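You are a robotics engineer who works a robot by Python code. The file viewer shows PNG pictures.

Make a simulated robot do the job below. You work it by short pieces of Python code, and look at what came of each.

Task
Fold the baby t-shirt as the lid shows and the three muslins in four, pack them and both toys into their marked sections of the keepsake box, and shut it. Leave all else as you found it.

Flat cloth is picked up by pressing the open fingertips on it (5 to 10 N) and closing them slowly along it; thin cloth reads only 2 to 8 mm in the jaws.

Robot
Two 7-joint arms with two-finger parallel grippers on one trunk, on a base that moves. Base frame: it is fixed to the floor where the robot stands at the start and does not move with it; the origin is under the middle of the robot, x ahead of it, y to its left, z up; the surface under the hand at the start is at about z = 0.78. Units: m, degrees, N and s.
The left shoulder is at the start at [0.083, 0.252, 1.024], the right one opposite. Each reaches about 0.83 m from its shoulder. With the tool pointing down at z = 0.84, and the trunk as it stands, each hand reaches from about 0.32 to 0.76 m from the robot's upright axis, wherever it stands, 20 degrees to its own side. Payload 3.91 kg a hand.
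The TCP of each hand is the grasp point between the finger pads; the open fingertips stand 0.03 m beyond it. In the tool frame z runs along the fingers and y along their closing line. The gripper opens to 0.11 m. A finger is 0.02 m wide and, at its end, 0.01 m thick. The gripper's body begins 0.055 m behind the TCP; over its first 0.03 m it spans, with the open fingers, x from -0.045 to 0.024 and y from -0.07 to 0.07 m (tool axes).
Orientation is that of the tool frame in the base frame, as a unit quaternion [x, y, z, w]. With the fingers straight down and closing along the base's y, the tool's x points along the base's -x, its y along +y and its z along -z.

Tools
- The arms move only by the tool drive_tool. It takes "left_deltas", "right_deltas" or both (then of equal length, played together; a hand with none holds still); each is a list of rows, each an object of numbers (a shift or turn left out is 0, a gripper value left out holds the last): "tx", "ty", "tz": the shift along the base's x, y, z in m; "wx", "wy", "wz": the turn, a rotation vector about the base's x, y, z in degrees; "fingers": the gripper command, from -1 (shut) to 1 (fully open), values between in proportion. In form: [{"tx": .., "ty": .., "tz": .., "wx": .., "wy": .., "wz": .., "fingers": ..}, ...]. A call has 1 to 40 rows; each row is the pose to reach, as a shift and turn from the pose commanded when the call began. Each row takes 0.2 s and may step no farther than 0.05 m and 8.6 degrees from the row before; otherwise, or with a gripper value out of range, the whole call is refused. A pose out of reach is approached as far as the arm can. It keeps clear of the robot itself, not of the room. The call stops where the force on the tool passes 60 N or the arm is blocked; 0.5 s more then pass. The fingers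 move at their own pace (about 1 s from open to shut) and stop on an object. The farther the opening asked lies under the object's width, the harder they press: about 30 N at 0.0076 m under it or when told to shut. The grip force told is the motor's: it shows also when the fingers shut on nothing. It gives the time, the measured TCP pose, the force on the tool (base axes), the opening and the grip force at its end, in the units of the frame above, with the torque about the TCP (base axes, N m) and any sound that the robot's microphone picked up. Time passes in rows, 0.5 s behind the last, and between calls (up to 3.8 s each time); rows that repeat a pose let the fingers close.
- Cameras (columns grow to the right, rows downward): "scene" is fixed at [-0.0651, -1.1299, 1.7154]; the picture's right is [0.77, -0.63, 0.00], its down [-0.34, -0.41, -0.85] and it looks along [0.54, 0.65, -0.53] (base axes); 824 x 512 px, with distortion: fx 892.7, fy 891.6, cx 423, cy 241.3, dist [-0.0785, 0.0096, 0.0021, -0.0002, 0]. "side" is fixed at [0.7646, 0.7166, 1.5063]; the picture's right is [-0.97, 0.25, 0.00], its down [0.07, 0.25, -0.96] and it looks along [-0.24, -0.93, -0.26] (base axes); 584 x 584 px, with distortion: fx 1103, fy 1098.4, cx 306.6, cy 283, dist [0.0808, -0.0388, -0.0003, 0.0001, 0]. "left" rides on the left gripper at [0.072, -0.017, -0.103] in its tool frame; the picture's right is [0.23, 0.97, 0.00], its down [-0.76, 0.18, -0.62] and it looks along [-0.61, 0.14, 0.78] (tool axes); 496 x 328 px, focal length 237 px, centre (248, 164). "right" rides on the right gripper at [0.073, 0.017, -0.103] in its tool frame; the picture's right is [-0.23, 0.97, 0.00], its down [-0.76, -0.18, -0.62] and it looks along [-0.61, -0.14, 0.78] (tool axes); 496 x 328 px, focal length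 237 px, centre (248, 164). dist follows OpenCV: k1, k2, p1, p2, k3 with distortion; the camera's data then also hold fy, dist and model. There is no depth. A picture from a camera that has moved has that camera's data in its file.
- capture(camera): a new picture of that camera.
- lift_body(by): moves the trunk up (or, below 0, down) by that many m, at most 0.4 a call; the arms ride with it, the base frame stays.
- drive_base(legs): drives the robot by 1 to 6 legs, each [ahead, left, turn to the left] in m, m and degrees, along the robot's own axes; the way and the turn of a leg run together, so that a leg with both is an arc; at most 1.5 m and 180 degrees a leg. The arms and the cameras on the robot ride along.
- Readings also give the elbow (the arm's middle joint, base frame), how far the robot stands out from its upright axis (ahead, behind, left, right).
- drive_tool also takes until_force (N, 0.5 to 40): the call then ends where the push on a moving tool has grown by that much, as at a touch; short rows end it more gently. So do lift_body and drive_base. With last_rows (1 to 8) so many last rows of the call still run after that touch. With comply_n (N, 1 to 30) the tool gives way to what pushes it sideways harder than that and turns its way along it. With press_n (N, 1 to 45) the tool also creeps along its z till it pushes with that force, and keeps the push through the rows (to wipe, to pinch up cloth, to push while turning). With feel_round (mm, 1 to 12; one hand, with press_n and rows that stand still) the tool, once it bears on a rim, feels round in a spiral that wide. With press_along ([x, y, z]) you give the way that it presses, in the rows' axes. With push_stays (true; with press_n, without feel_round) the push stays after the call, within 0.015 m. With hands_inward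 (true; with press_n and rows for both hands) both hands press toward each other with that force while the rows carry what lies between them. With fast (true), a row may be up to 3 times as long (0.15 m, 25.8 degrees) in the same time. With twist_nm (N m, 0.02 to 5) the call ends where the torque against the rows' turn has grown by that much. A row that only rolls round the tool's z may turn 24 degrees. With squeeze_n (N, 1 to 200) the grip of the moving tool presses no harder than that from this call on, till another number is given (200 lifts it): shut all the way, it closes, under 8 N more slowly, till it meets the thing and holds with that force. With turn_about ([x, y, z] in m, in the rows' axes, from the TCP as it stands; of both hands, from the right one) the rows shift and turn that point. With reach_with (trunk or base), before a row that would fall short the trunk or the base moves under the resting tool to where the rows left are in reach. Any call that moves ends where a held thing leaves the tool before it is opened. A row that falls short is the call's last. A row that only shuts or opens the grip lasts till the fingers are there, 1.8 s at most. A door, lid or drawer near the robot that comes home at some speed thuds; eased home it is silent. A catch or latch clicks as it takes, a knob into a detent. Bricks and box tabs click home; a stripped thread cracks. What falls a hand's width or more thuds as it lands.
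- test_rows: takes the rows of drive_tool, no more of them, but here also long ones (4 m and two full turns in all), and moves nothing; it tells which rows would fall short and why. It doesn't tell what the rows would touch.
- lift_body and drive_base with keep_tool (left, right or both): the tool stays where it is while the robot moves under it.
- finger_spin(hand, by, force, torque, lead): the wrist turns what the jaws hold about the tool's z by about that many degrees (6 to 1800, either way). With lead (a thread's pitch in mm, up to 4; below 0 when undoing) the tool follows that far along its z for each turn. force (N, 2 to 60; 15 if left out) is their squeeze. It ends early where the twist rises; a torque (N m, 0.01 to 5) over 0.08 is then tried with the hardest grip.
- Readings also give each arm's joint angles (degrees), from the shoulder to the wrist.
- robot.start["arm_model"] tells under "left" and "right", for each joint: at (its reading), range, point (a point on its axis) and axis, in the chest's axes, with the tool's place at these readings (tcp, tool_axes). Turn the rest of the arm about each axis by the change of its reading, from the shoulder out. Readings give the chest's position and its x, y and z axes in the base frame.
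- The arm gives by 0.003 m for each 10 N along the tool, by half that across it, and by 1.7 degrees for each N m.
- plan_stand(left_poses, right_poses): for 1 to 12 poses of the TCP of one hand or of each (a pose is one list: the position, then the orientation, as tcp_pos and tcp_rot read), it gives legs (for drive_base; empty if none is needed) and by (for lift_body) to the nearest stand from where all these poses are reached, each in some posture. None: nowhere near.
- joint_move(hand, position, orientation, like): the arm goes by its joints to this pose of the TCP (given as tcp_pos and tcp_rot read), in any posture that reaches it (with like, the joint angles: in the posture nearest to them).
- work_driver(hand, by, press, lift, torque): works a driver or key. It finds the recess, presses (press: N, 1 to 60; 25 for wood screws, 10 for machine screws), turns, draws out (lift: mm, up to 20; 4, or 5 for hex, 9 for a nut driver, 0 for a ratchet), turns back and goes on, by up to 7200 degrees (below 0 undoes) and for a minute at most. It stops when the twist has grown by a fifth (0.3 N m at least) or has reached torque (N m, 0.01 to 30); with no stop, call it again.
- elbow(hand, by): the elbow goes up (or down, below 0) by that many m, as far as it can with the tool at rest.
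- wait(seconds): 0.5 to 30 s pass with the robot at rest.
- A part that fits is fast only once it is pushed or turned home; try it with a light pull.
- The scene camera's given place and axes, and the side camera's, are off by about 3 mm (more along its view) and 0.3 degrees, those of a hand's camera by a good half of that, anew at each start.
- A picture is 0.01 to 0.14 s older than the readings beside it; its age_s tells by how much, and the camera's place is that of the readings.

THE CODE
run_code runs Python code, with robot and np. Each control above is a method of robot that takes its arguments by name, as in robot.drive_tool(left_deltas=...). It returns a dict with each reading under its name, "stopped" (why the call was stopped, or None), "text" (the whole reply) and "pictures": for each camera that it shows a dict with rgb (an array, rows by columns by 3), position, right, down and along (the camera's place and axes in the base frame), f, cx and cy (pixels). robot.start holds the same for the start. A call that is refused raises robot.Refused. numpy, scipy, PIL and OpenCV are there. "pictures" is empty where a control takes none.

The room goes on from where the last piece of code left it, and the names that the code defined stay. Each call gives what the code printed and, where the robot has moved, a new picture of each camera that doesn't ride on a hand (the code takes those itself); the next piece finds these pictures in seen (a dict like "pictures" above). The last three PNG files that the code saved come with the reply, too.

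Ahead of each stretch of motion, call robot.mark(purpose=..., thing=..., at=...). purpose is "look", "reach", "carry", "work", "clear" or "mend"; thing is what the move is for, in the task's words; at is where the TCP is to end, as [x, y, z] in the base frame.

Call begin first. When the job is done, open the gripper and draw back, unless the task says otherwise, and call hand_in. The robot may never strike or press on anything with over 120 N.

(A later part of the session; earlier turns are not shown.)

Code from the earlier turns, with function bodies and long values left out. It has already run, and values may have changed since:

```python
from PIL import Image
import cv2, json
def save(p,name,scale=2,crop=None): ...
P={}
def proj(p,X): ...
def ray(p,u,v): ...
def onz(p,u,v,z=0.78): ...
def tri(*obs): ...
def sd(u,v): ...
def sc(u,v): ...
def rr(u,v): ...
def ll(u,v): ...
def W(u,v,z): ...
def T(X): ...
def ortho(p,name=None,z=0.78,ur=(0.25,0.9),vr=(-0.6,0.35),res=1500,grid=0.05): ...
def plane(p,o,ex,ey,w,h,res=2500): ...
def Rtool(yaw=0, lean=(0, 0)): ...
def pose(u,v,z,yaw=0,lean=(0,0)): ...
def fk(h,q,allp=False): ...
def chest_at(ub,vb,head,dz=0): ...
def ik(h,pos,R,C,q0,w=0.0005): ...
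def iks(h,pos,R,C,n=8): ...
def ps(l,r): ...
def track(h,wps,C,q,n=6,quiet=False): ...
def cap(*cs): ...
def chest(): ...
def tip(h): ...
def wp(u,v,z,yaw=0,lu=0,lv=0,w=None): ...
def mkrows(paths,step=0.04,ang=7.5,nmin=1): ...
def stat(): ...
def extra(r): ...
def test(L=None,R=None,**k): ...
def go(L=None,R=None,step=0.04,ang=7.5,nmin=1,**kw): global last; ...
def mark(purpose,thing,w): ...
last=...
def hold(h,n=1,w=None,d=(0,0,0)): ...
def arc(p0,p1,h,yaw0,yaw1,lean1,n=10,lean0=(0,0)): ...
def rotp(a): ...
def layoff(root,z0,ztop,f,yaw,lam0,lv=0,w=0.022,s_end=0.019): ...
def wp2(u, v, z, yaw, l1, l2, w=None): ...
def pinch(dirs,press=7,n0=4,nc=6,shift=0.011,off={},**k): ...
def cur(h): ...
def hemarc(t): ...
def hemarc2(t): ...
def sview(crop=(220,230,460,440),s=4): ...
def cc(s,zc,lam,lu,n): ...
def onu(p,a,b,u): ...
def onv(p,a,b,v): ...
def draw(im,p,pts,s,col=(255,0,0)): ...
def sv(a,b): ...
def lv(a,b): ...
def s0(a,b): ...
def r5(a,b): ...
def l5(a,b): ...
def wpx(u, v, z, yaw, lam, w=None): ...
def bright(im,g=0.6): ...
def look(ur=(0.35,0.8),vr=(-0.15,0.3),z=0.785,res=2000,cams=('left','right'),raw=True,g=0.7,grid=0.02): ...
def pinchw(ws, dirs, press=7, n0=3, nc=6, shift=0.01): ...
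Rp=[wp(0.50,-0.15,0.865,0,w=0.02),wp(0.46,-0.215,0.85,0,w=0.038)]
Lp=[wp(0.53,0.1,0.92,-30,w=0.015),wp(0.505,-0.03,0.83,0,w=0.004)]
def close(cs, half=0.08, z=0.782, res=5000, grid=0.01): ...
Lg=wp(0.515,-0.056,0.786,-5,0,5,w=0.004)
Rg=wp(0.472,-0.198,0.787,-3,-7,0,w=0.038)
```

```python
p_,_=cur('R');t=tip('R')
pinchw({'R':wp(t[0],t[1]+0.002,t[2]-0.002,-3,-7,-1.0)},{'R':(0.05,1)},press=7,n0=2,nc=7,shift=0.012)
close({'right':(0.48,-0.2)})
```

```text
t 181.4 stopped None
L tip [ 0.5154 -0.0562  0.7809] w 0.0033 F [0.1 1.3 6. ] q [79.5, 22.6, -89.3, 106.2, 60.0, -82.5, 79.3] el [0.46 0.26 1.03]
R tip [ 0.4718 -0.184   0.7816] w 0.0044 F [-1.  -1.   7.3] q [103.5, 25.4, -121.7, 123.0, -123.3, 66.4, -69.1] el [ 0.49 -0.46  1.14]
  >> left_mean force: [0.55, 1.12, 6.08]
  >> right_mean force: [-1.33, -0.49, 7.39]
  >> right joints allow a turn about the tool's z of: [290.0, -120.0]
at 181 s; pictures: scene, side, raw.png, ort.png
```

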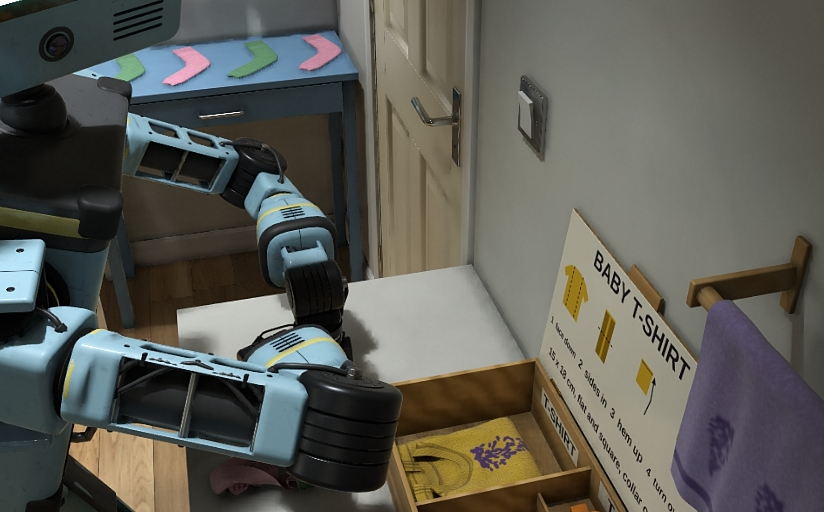

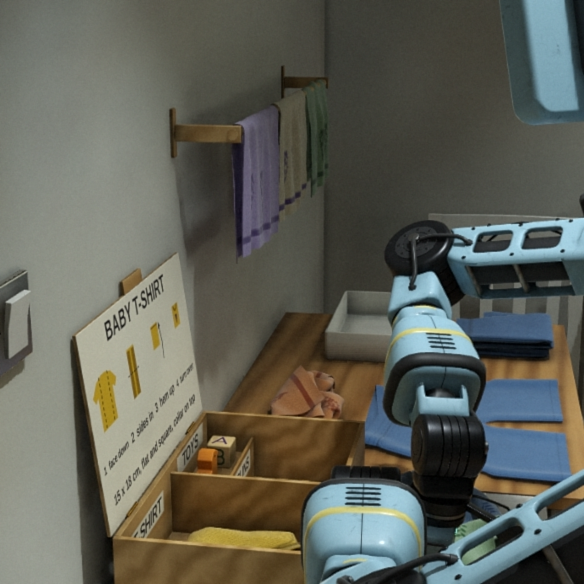

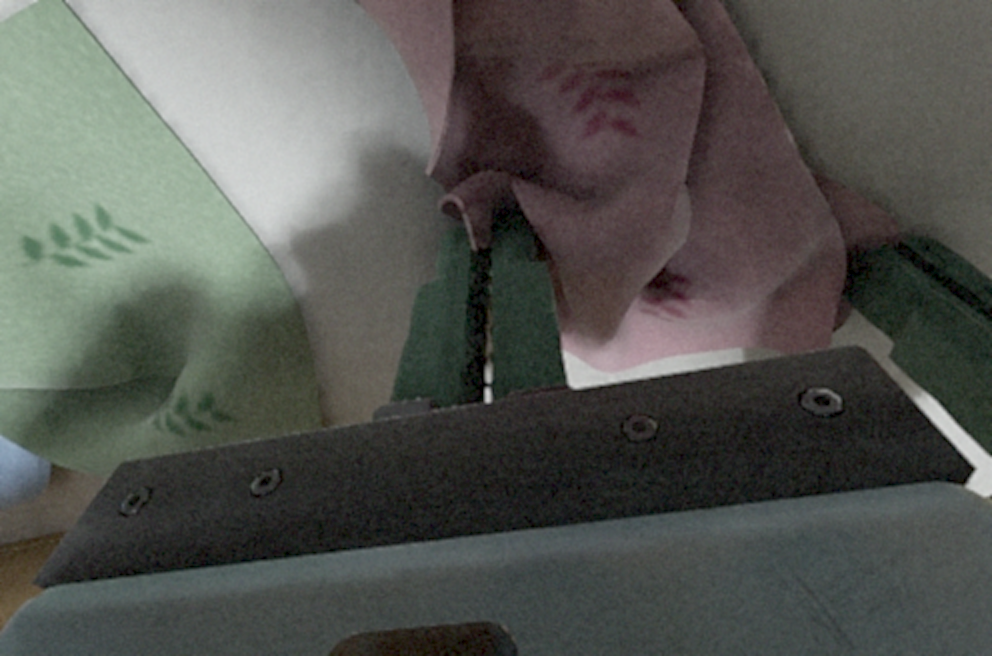

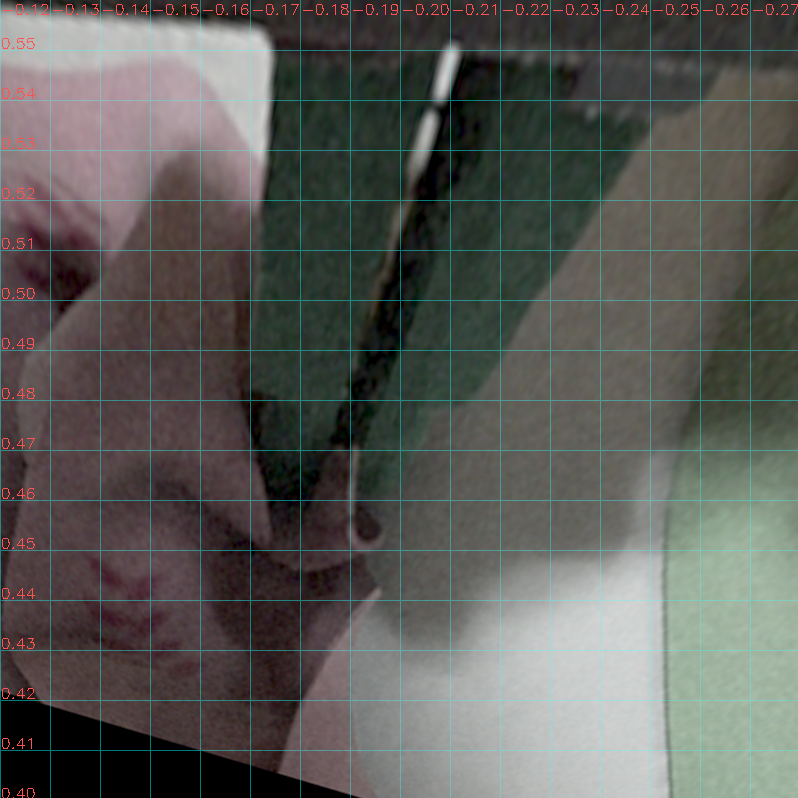

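```python
mark('work','pink muslin',wp(0.485,-0.25,0.835,0))
go(R=[dict(wp(0.474,-0.195,0.81,-2,-6,0),n=2),dict(wp(0.485,-0.25,0.835,5,-4,0),n=4)])
close({'left':(0.51,-0.09),'right':(0.48,-0.2)})
```

```text
t 183.0 stopped None
L tip [ 0.5156 -0.0566  0.7807] w 0.0033 F [-0.5  0.6  6.5] q [79.5, 22.6, -89.2, 106.2, 60.0, -82.5, 79.3] el [0.46 0.26 1.03]
R tip [ 0.485  -0.2498  0.8358] w 0.0026 F [ 0.4  1.1 -0.3] q [113.5, 38.0, -122.6, 128.7, -112.4, 65.3, -89.4] el [ 0.46 -0.52  1.19]
  >> right joints allow a turn about the tool's z of: [290.0, -90.0]
at 183 s; pictures: scene, side, raw.png, ort.png
```

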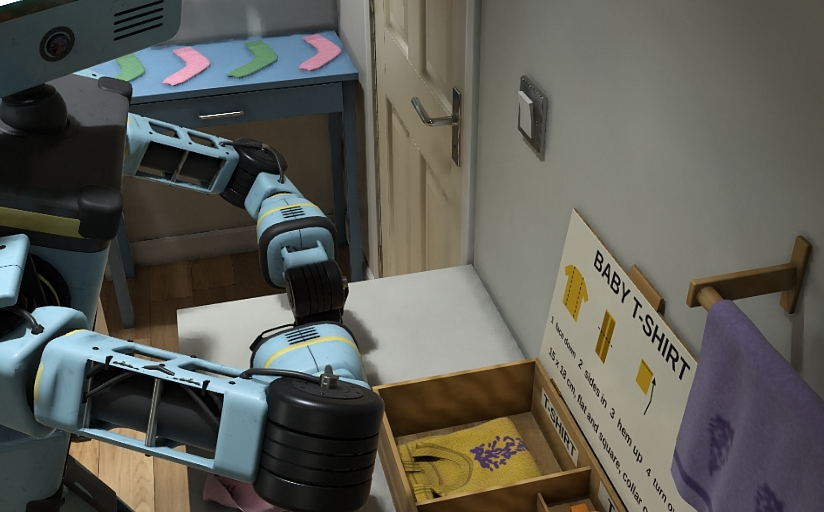

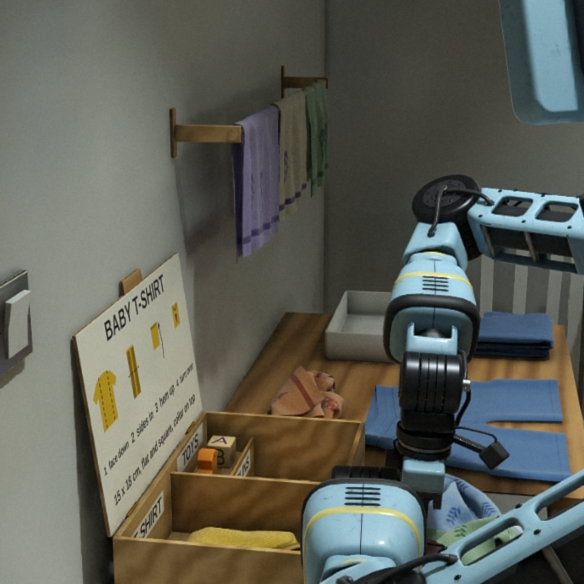

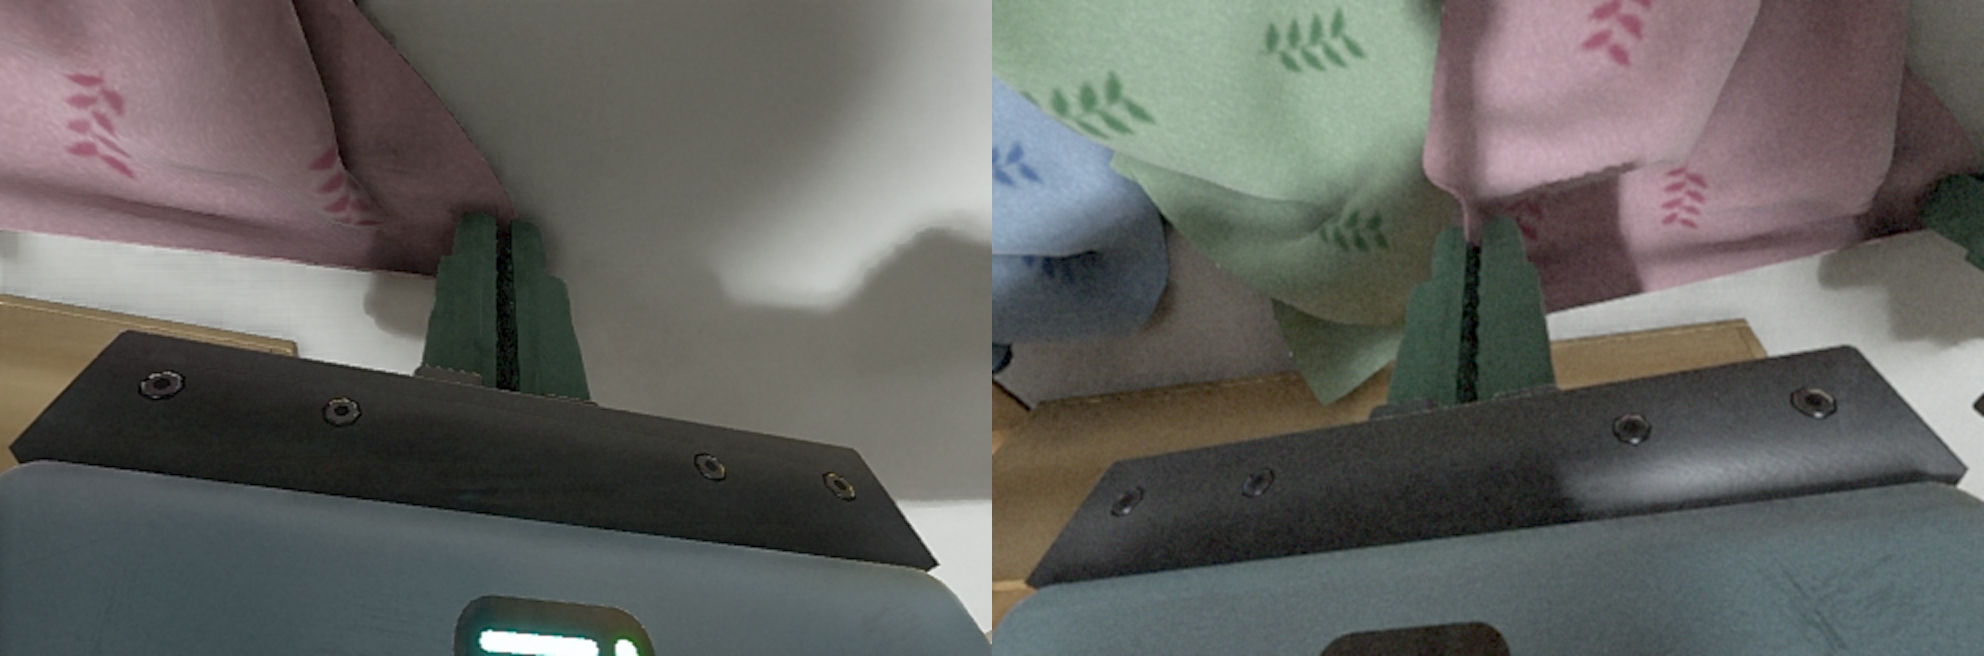

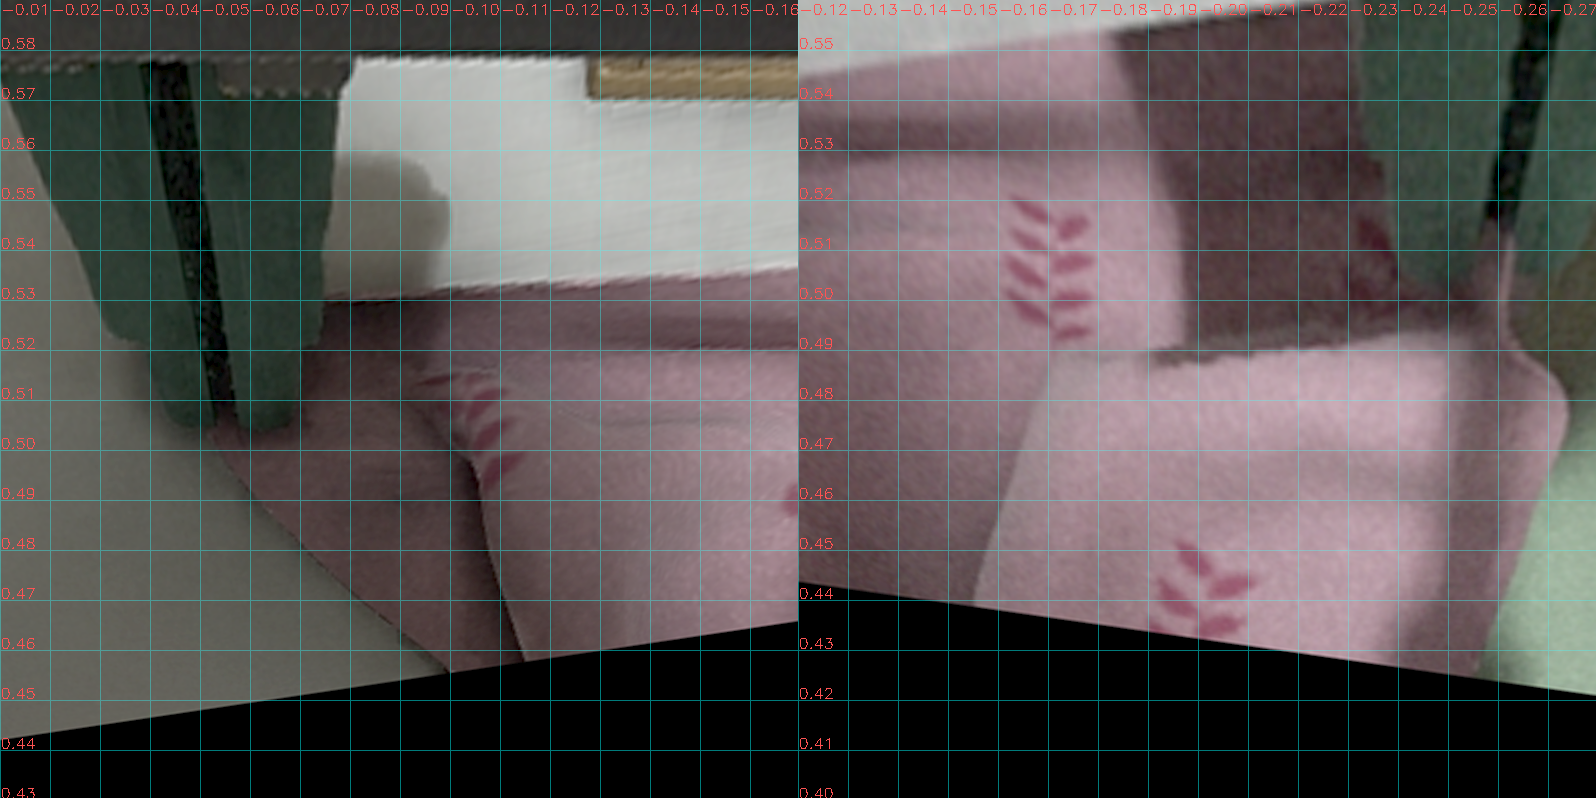

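```python
go(R=[dict(wp(0.487,-0.235,0.822,5,-4,0),n=2)])
t=tip('L');z=t[2]-0.002
a=wp(t[0],t[1],z,-5,0,5);b=wp(t[0]-0.003,t[1]-0.016,z+0.0017,-10,0,5,w=0.036)
go(L=[dict(a,p=a['p']+W(0,-0.002,0),n=1),dict(b,n=5),dict(b,n=1)],press_n=4,press_along=[0,0,-1])
close({'left':(0.51,-0.09)})
```

```text
t 184.1 stopped None
L tip [ 0.5155 -0.0565  0.7809] w 0.0031 F [-0.4  1.   6.2] q [79.5, 22.6, -89.2, 106.2, 60.0, -82.5, 79.3] el [0.46 0.26 1.03]
R tip [ 0.4879 -0.235   0.822 ] w 0.0026 F [-0.  -0.1 -0.2] q [111.2, 34.7, -122.2, 126.1, -113.6, 65.1, -87.7] el [ 0.47 -0.51  1.18]
  >> right joints allow a turn about the tool's z of: [290.0, -90.0]
t 186.0 stopped None
L tip [ 0.5132 -0.0713  0.7828] w 0.0337 F [-0.1  1.3  4.4] q [80.1, 19.9, -90.0, 104.9, 60.1, -83.1, 75.8] el [0.46 0.25 1.03]
R tip [ 0.4874 -0.2349  0.8214] w 0.0026 F [-0.3 -0.1  0.1] q [111.1, 34.7, -122.2, 126.2, -113.7, 65.1, -87.6] el [ 0.47 -0.51  1.18]
  >> left joints allow a turn about the tool's z of: [260.0, -140.0]
at 186 s; pictures: scene, side, raw.png, ort.png
```

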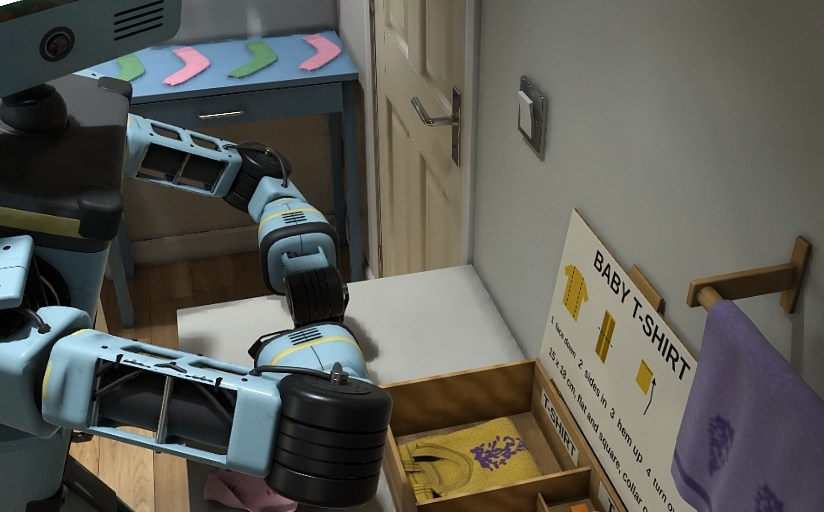

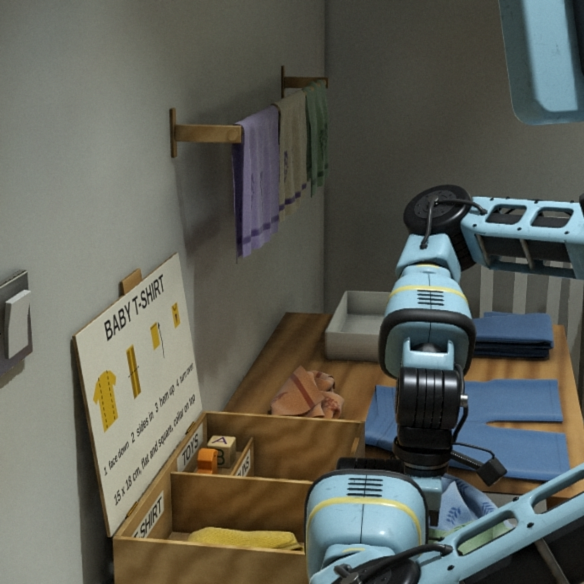

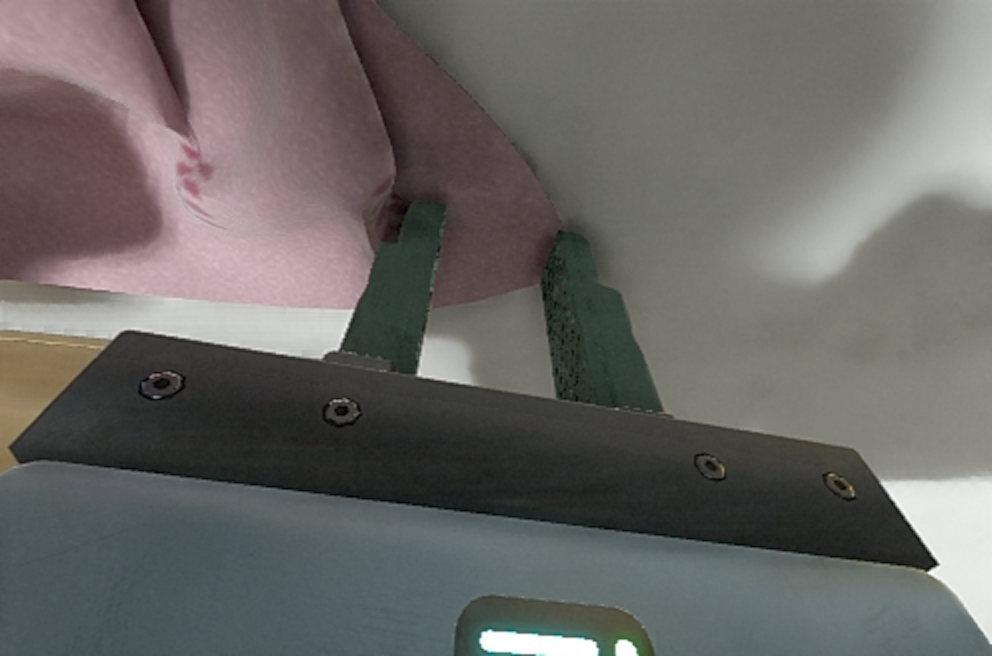

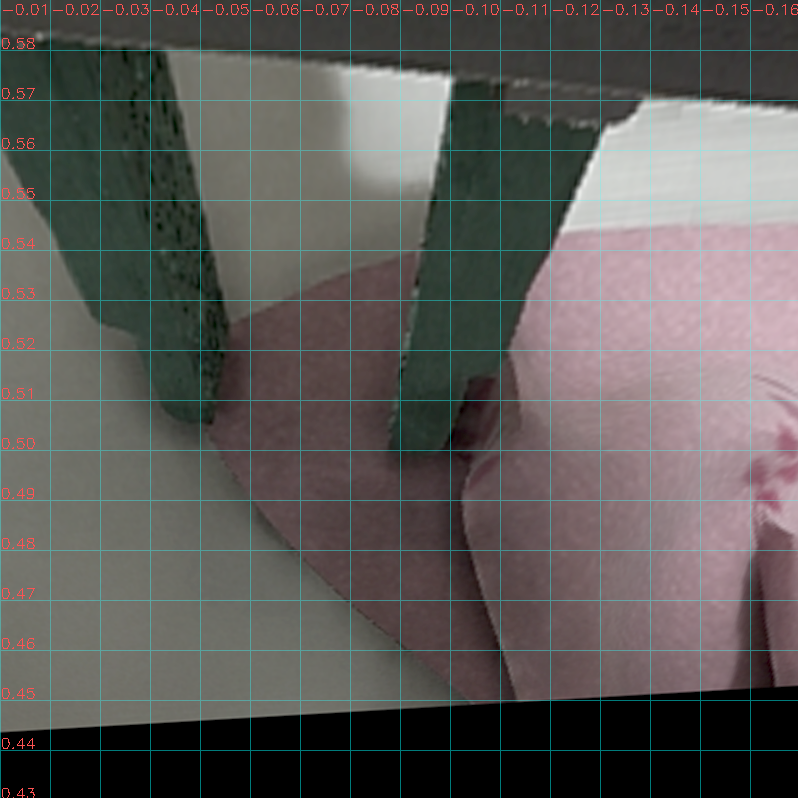

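```python
t=tip('L')
pinchw({'L':wp(t[0],t[1],t[2]-0.003,-10,0,0.8)},{'L':(-0.17,-0.98)},press=7,n0=2,nc=7,shift=0.010)
close({'left':(0.51,-0.09)})
```

```text
t 188.8 stopped None
L tip [ 0.5113 -0.0811  0.7801] w 0.0 F [1.4 1.7 7.5] q [80.5, 16.1, -90.8, 102.3, 59.9, -86.3, 77.4] el [0.47 0.23 1.03]
R tip [ 0.4873 -0.2349  0.8213] w 0.0026 F [-0.   0.1  0.2] q [111.1, 34.7, -122.2, 126.1, -113.7, 65.1, -87.6] el [ 0.47 -0.51  1.18]
  >> left_mean force: [2.0, 0.92, 7.47]
  >> right_mean force: [-0.06, 0.12, 0.19]
  >> left joints allow a turn about the tool's z of: [260.0, -130.0]
at 189 s; pictures: scene, side, raw.png, ort.png
```

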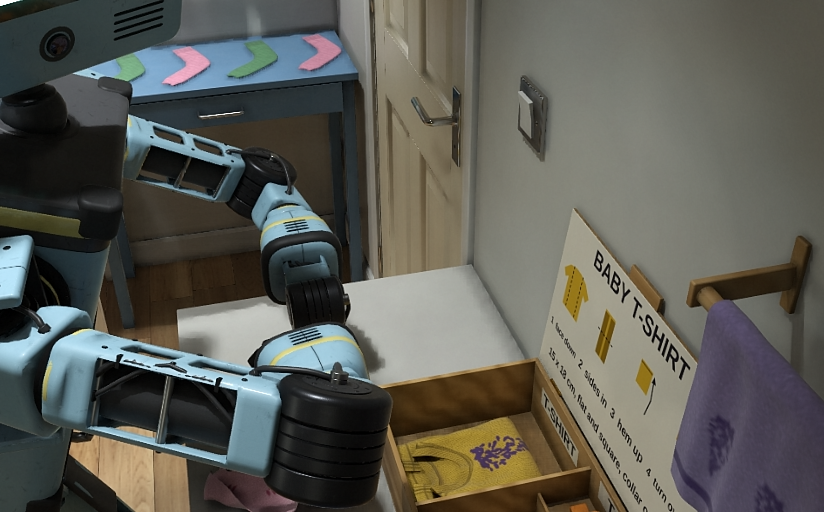

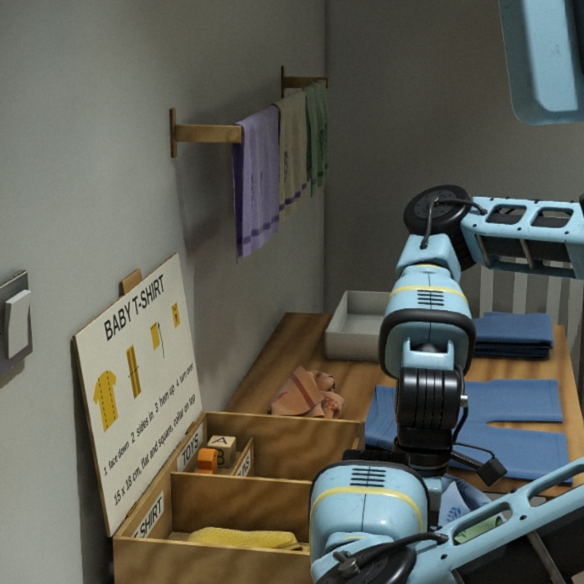

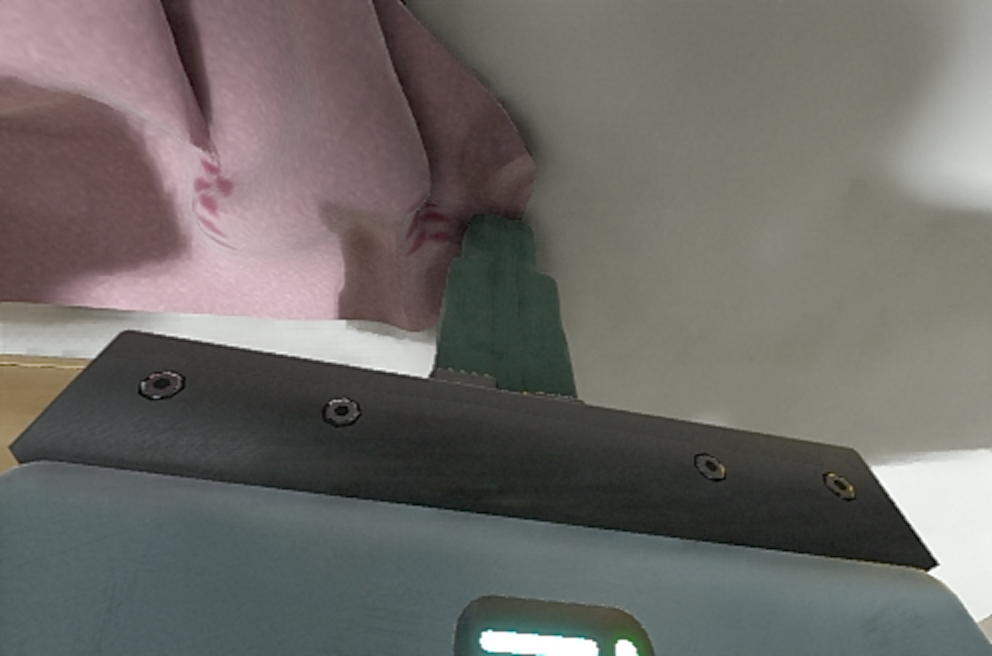

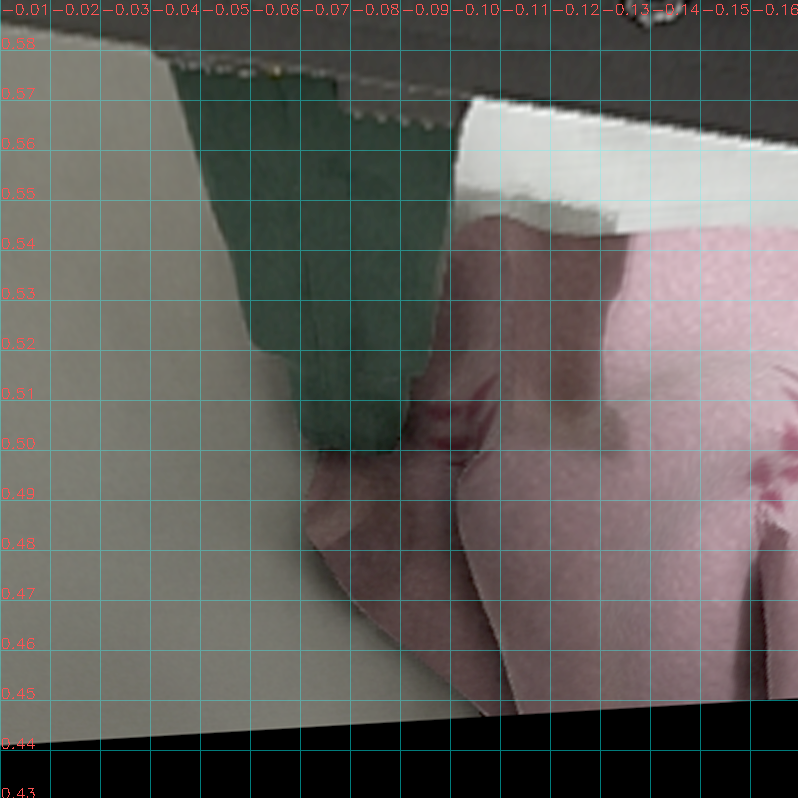

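```python
cap('scene','side','left','right')
stat()
save(P['left'],'l.png',2)
save(P['right'],'r.png',2)
save(P['scene'],'s.png',1.5)
```

```text
t 188.8 stopped None
L tip [ 0.5113 -0.0811  0.7801] w 0.0 F [1.4 1.7 7.5] q [80.5, 16.1, -90.8, 102.3, 59.9, -86.3, 77.4] el [0.47 0.23 1.03]
R tip [ 0.4873 -0.2349  0.8213] w 0.0026 F [-0.   0.1  0.2] q [111.1, 34.7, -122.2, 126.1, -113.7, 65.1, -87.6] el [ 0.47 -0.51  1.18]
at 189 s; pictures: l.png, r.png, s.png
```

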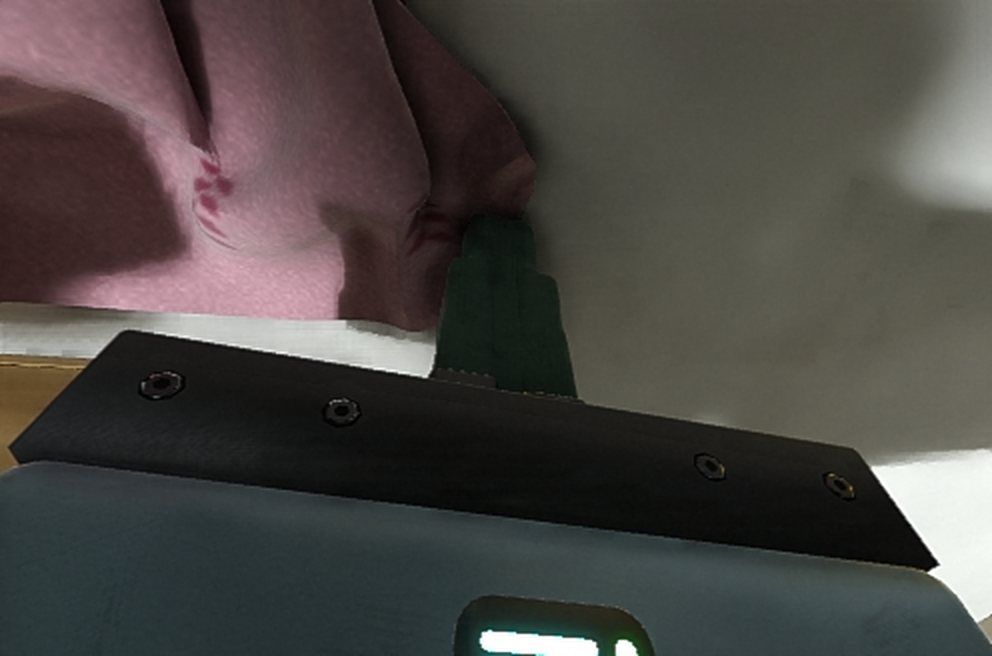

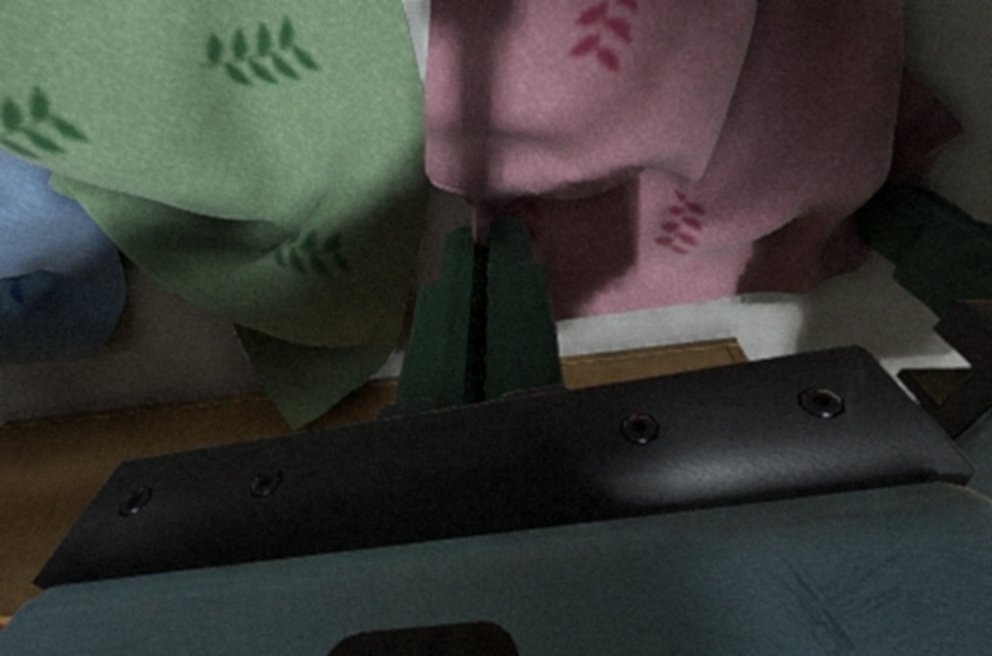

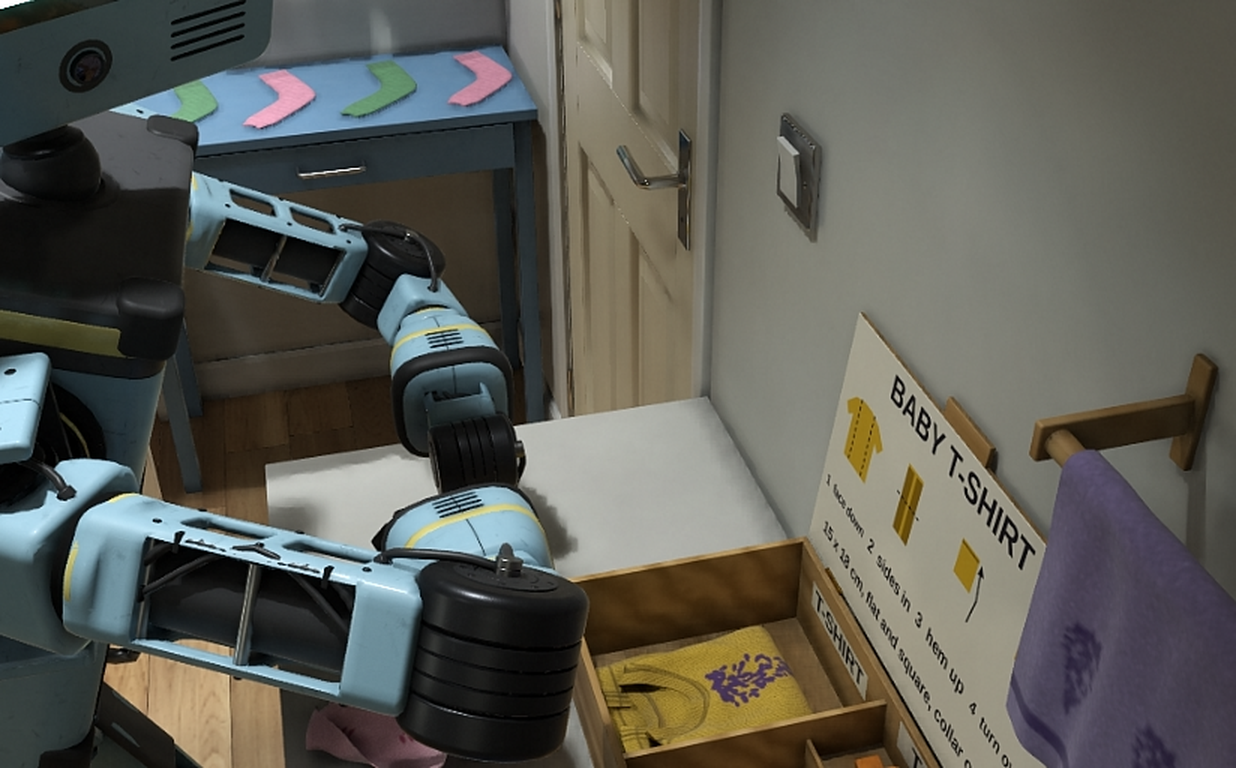

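```python
w1=wp(0.511,-0.081,0.797,-10,w=0.0);w2=wp(0.520,-0.080,0.812,0,w=0.06)
mark('mend','pink muslin',w2)
go(L=[dict(w1,n=2),dict(w2,n=3)])
close({'left':(0.50,-0.10),'right':(0.50,-0.12)},half=0.09,z=0.782,res=4500)
```

```text
t 190.3 stopped None
L tip [ 0.5196 -0.0811  0.8125] w 0.0601 F [-0.2 -0.1  0.2] q [81.8, 15.7, -86.9, 103.0, 62.5, -91.1, 86.2] el [0.48 0.23 1.04]
R tip [ 0.4875 -0.2349  0.8214] w 0.0026 F [0.1 0.4 0.3] q [111.1, 34.7, -122.2, 126.2, -113.7, 65.1, -87.6] el [ 0.47 -0.51  1.18]
  >> left joints allow a turn about the tool's z of: [260.0, -100.0]
at 190 s; pictures: scene, side, raw.png, ort.png
```

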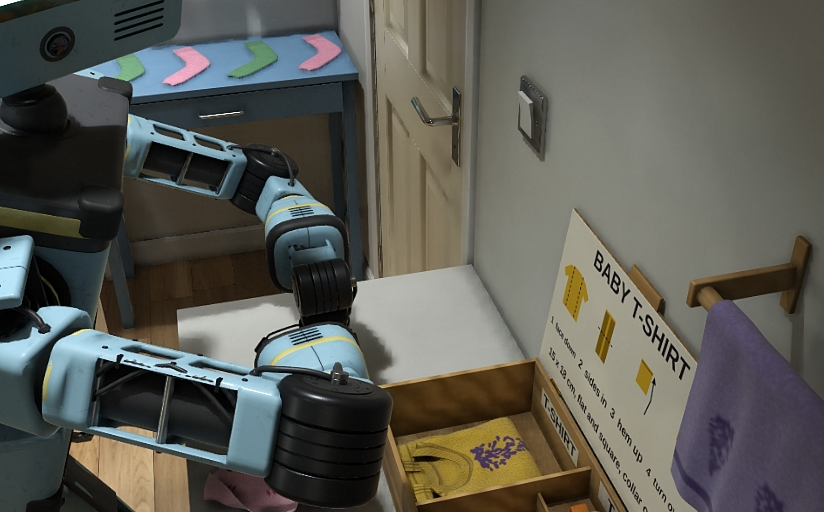

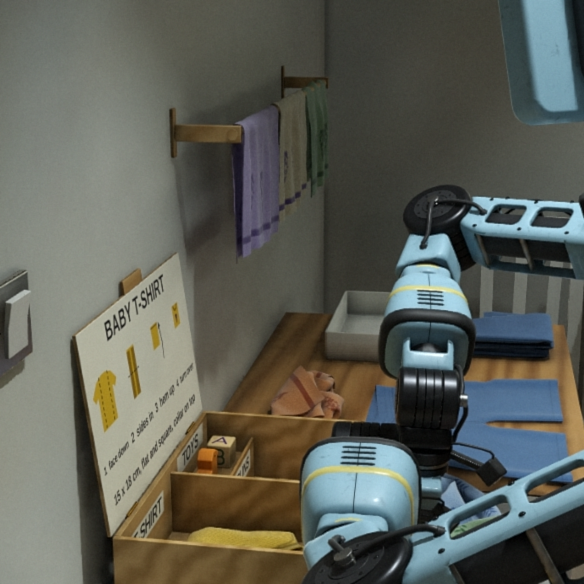

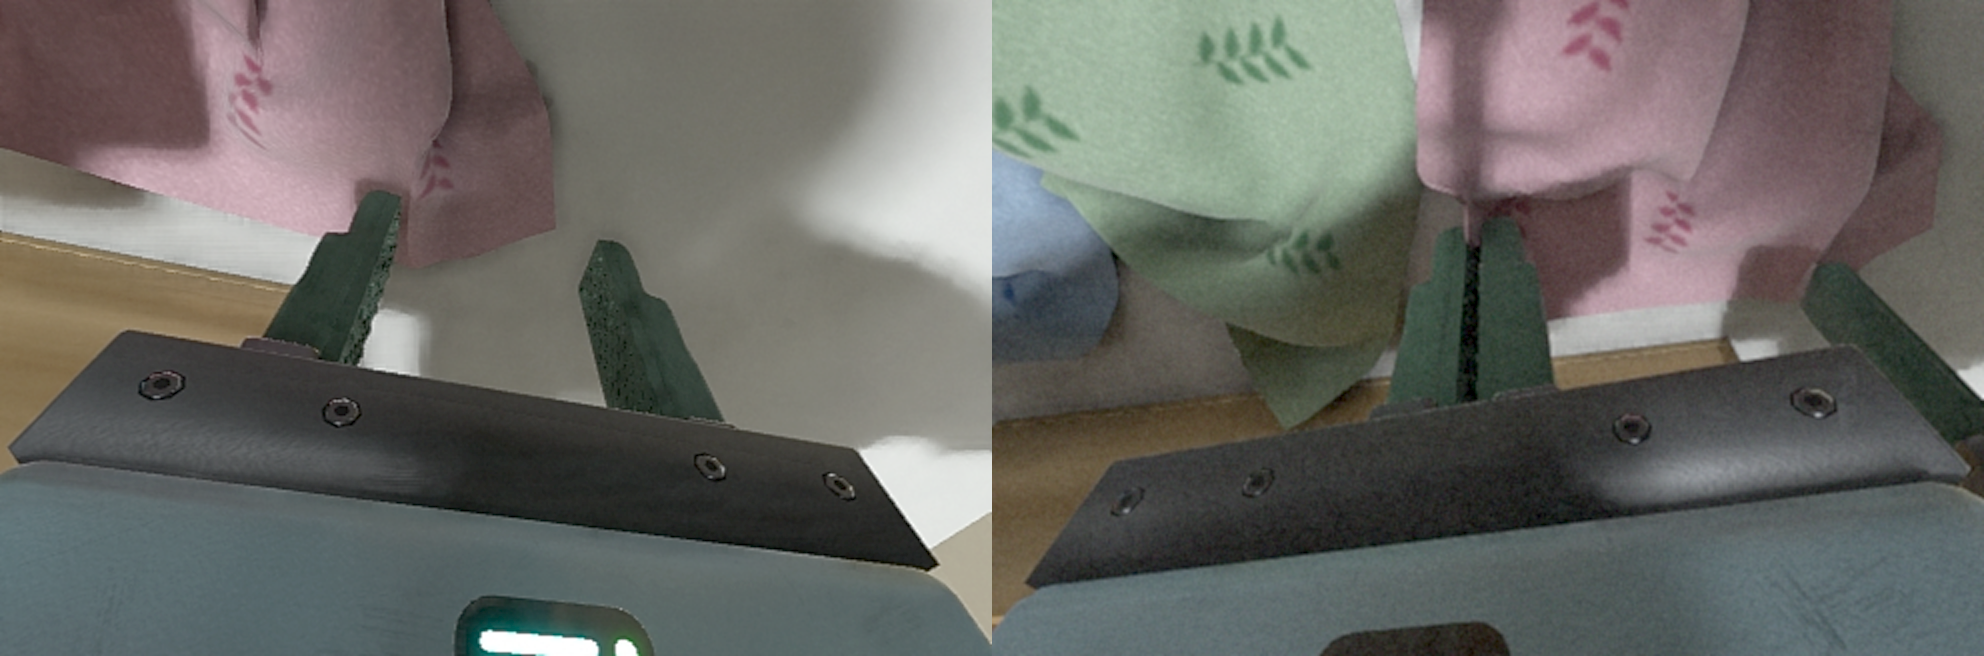

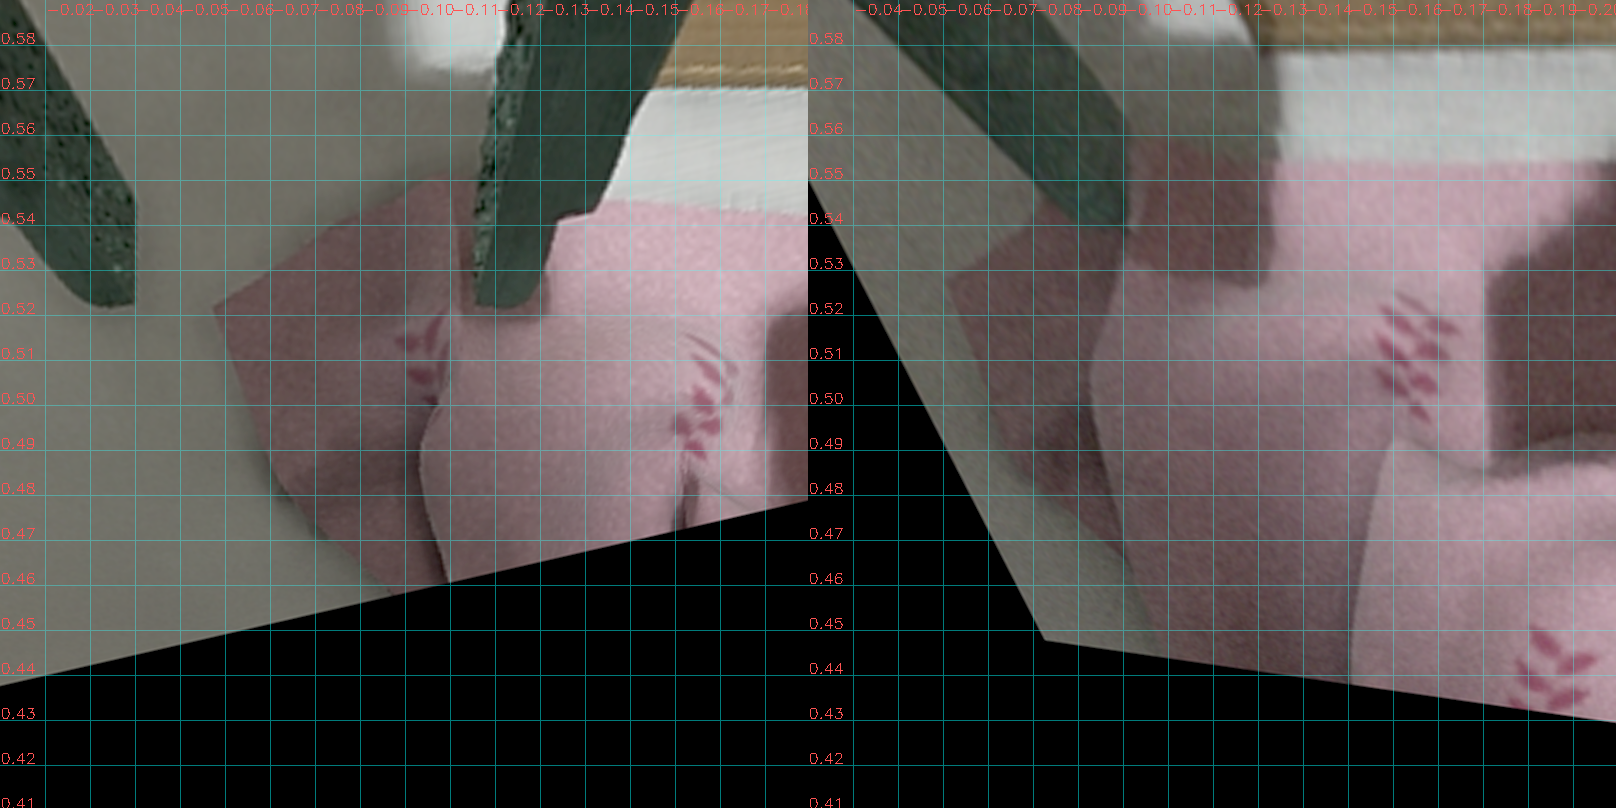

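```python
w1=wp(0.521,-0.084,0.790,17,w=0.052);w2=wp(0.521,-0.084,0.7815,17,w=0.052)
mark('reach','pink muslin',w2)
go(L=[dict(w1,n=3),dict(w2,n=2)])
pinchw({'L':w2},{'L':(0.3,-0.95)},press=7,n0=3,nc=8,shift=0.016)
close({'left':(0.50,-0.10),'right':(0.50,-0.12)},half=0.09,z=0.782,res=4500)
```

```text
t 191.5 stopped None
L tip [ 0.5213 -0.0833  0.7827] w 0.0519 F [-0.2  1.1  3.1] q [78.1, 14.7, -86.7, 99.4, 58.5, -89.9, 101.5] el [0.46 0.22 1.02]
R tip [ 0.4876 -0.2347  0.8218] w 0.0026 F [ 0.4 -0.   0.1] q [112.1, 34.3, -123.0, 126.3, -113.5, 64.4, -87.2] el [ 0.47 -0.51  1.19]
  >> left joints allow a turn about the tool's z of: [280.0, -100.0]
t 194.4 stopped None
L tip [ 0.5256 -0.0992  0.7801] w 0.0026 F [-0.5  1.8  6.7] q [78.1, 12.0, -86.6, 96.7, 57.9, -89.8, 100.9] el [0.47 0.2  1.02]
R tip [ 0.4872 -0.2348  0.8214] w 0.0026 F [ 0.4 -0.  -0.1] q [112.1, 34.3, -123.0, 126.3, -113.5, 64.4, -87.2] el [ 0.47 -0.51  1.19]
  >> left_mean force: [0.12, 1.79, 6.67]
  >> right_mean force: [0.31, -0.24, -0.01]
  >> left joints allow a turn about the tool's z of: [280.0, -110.0]
at 194 s; pictures: scene, side, raw.png, ort.png
```

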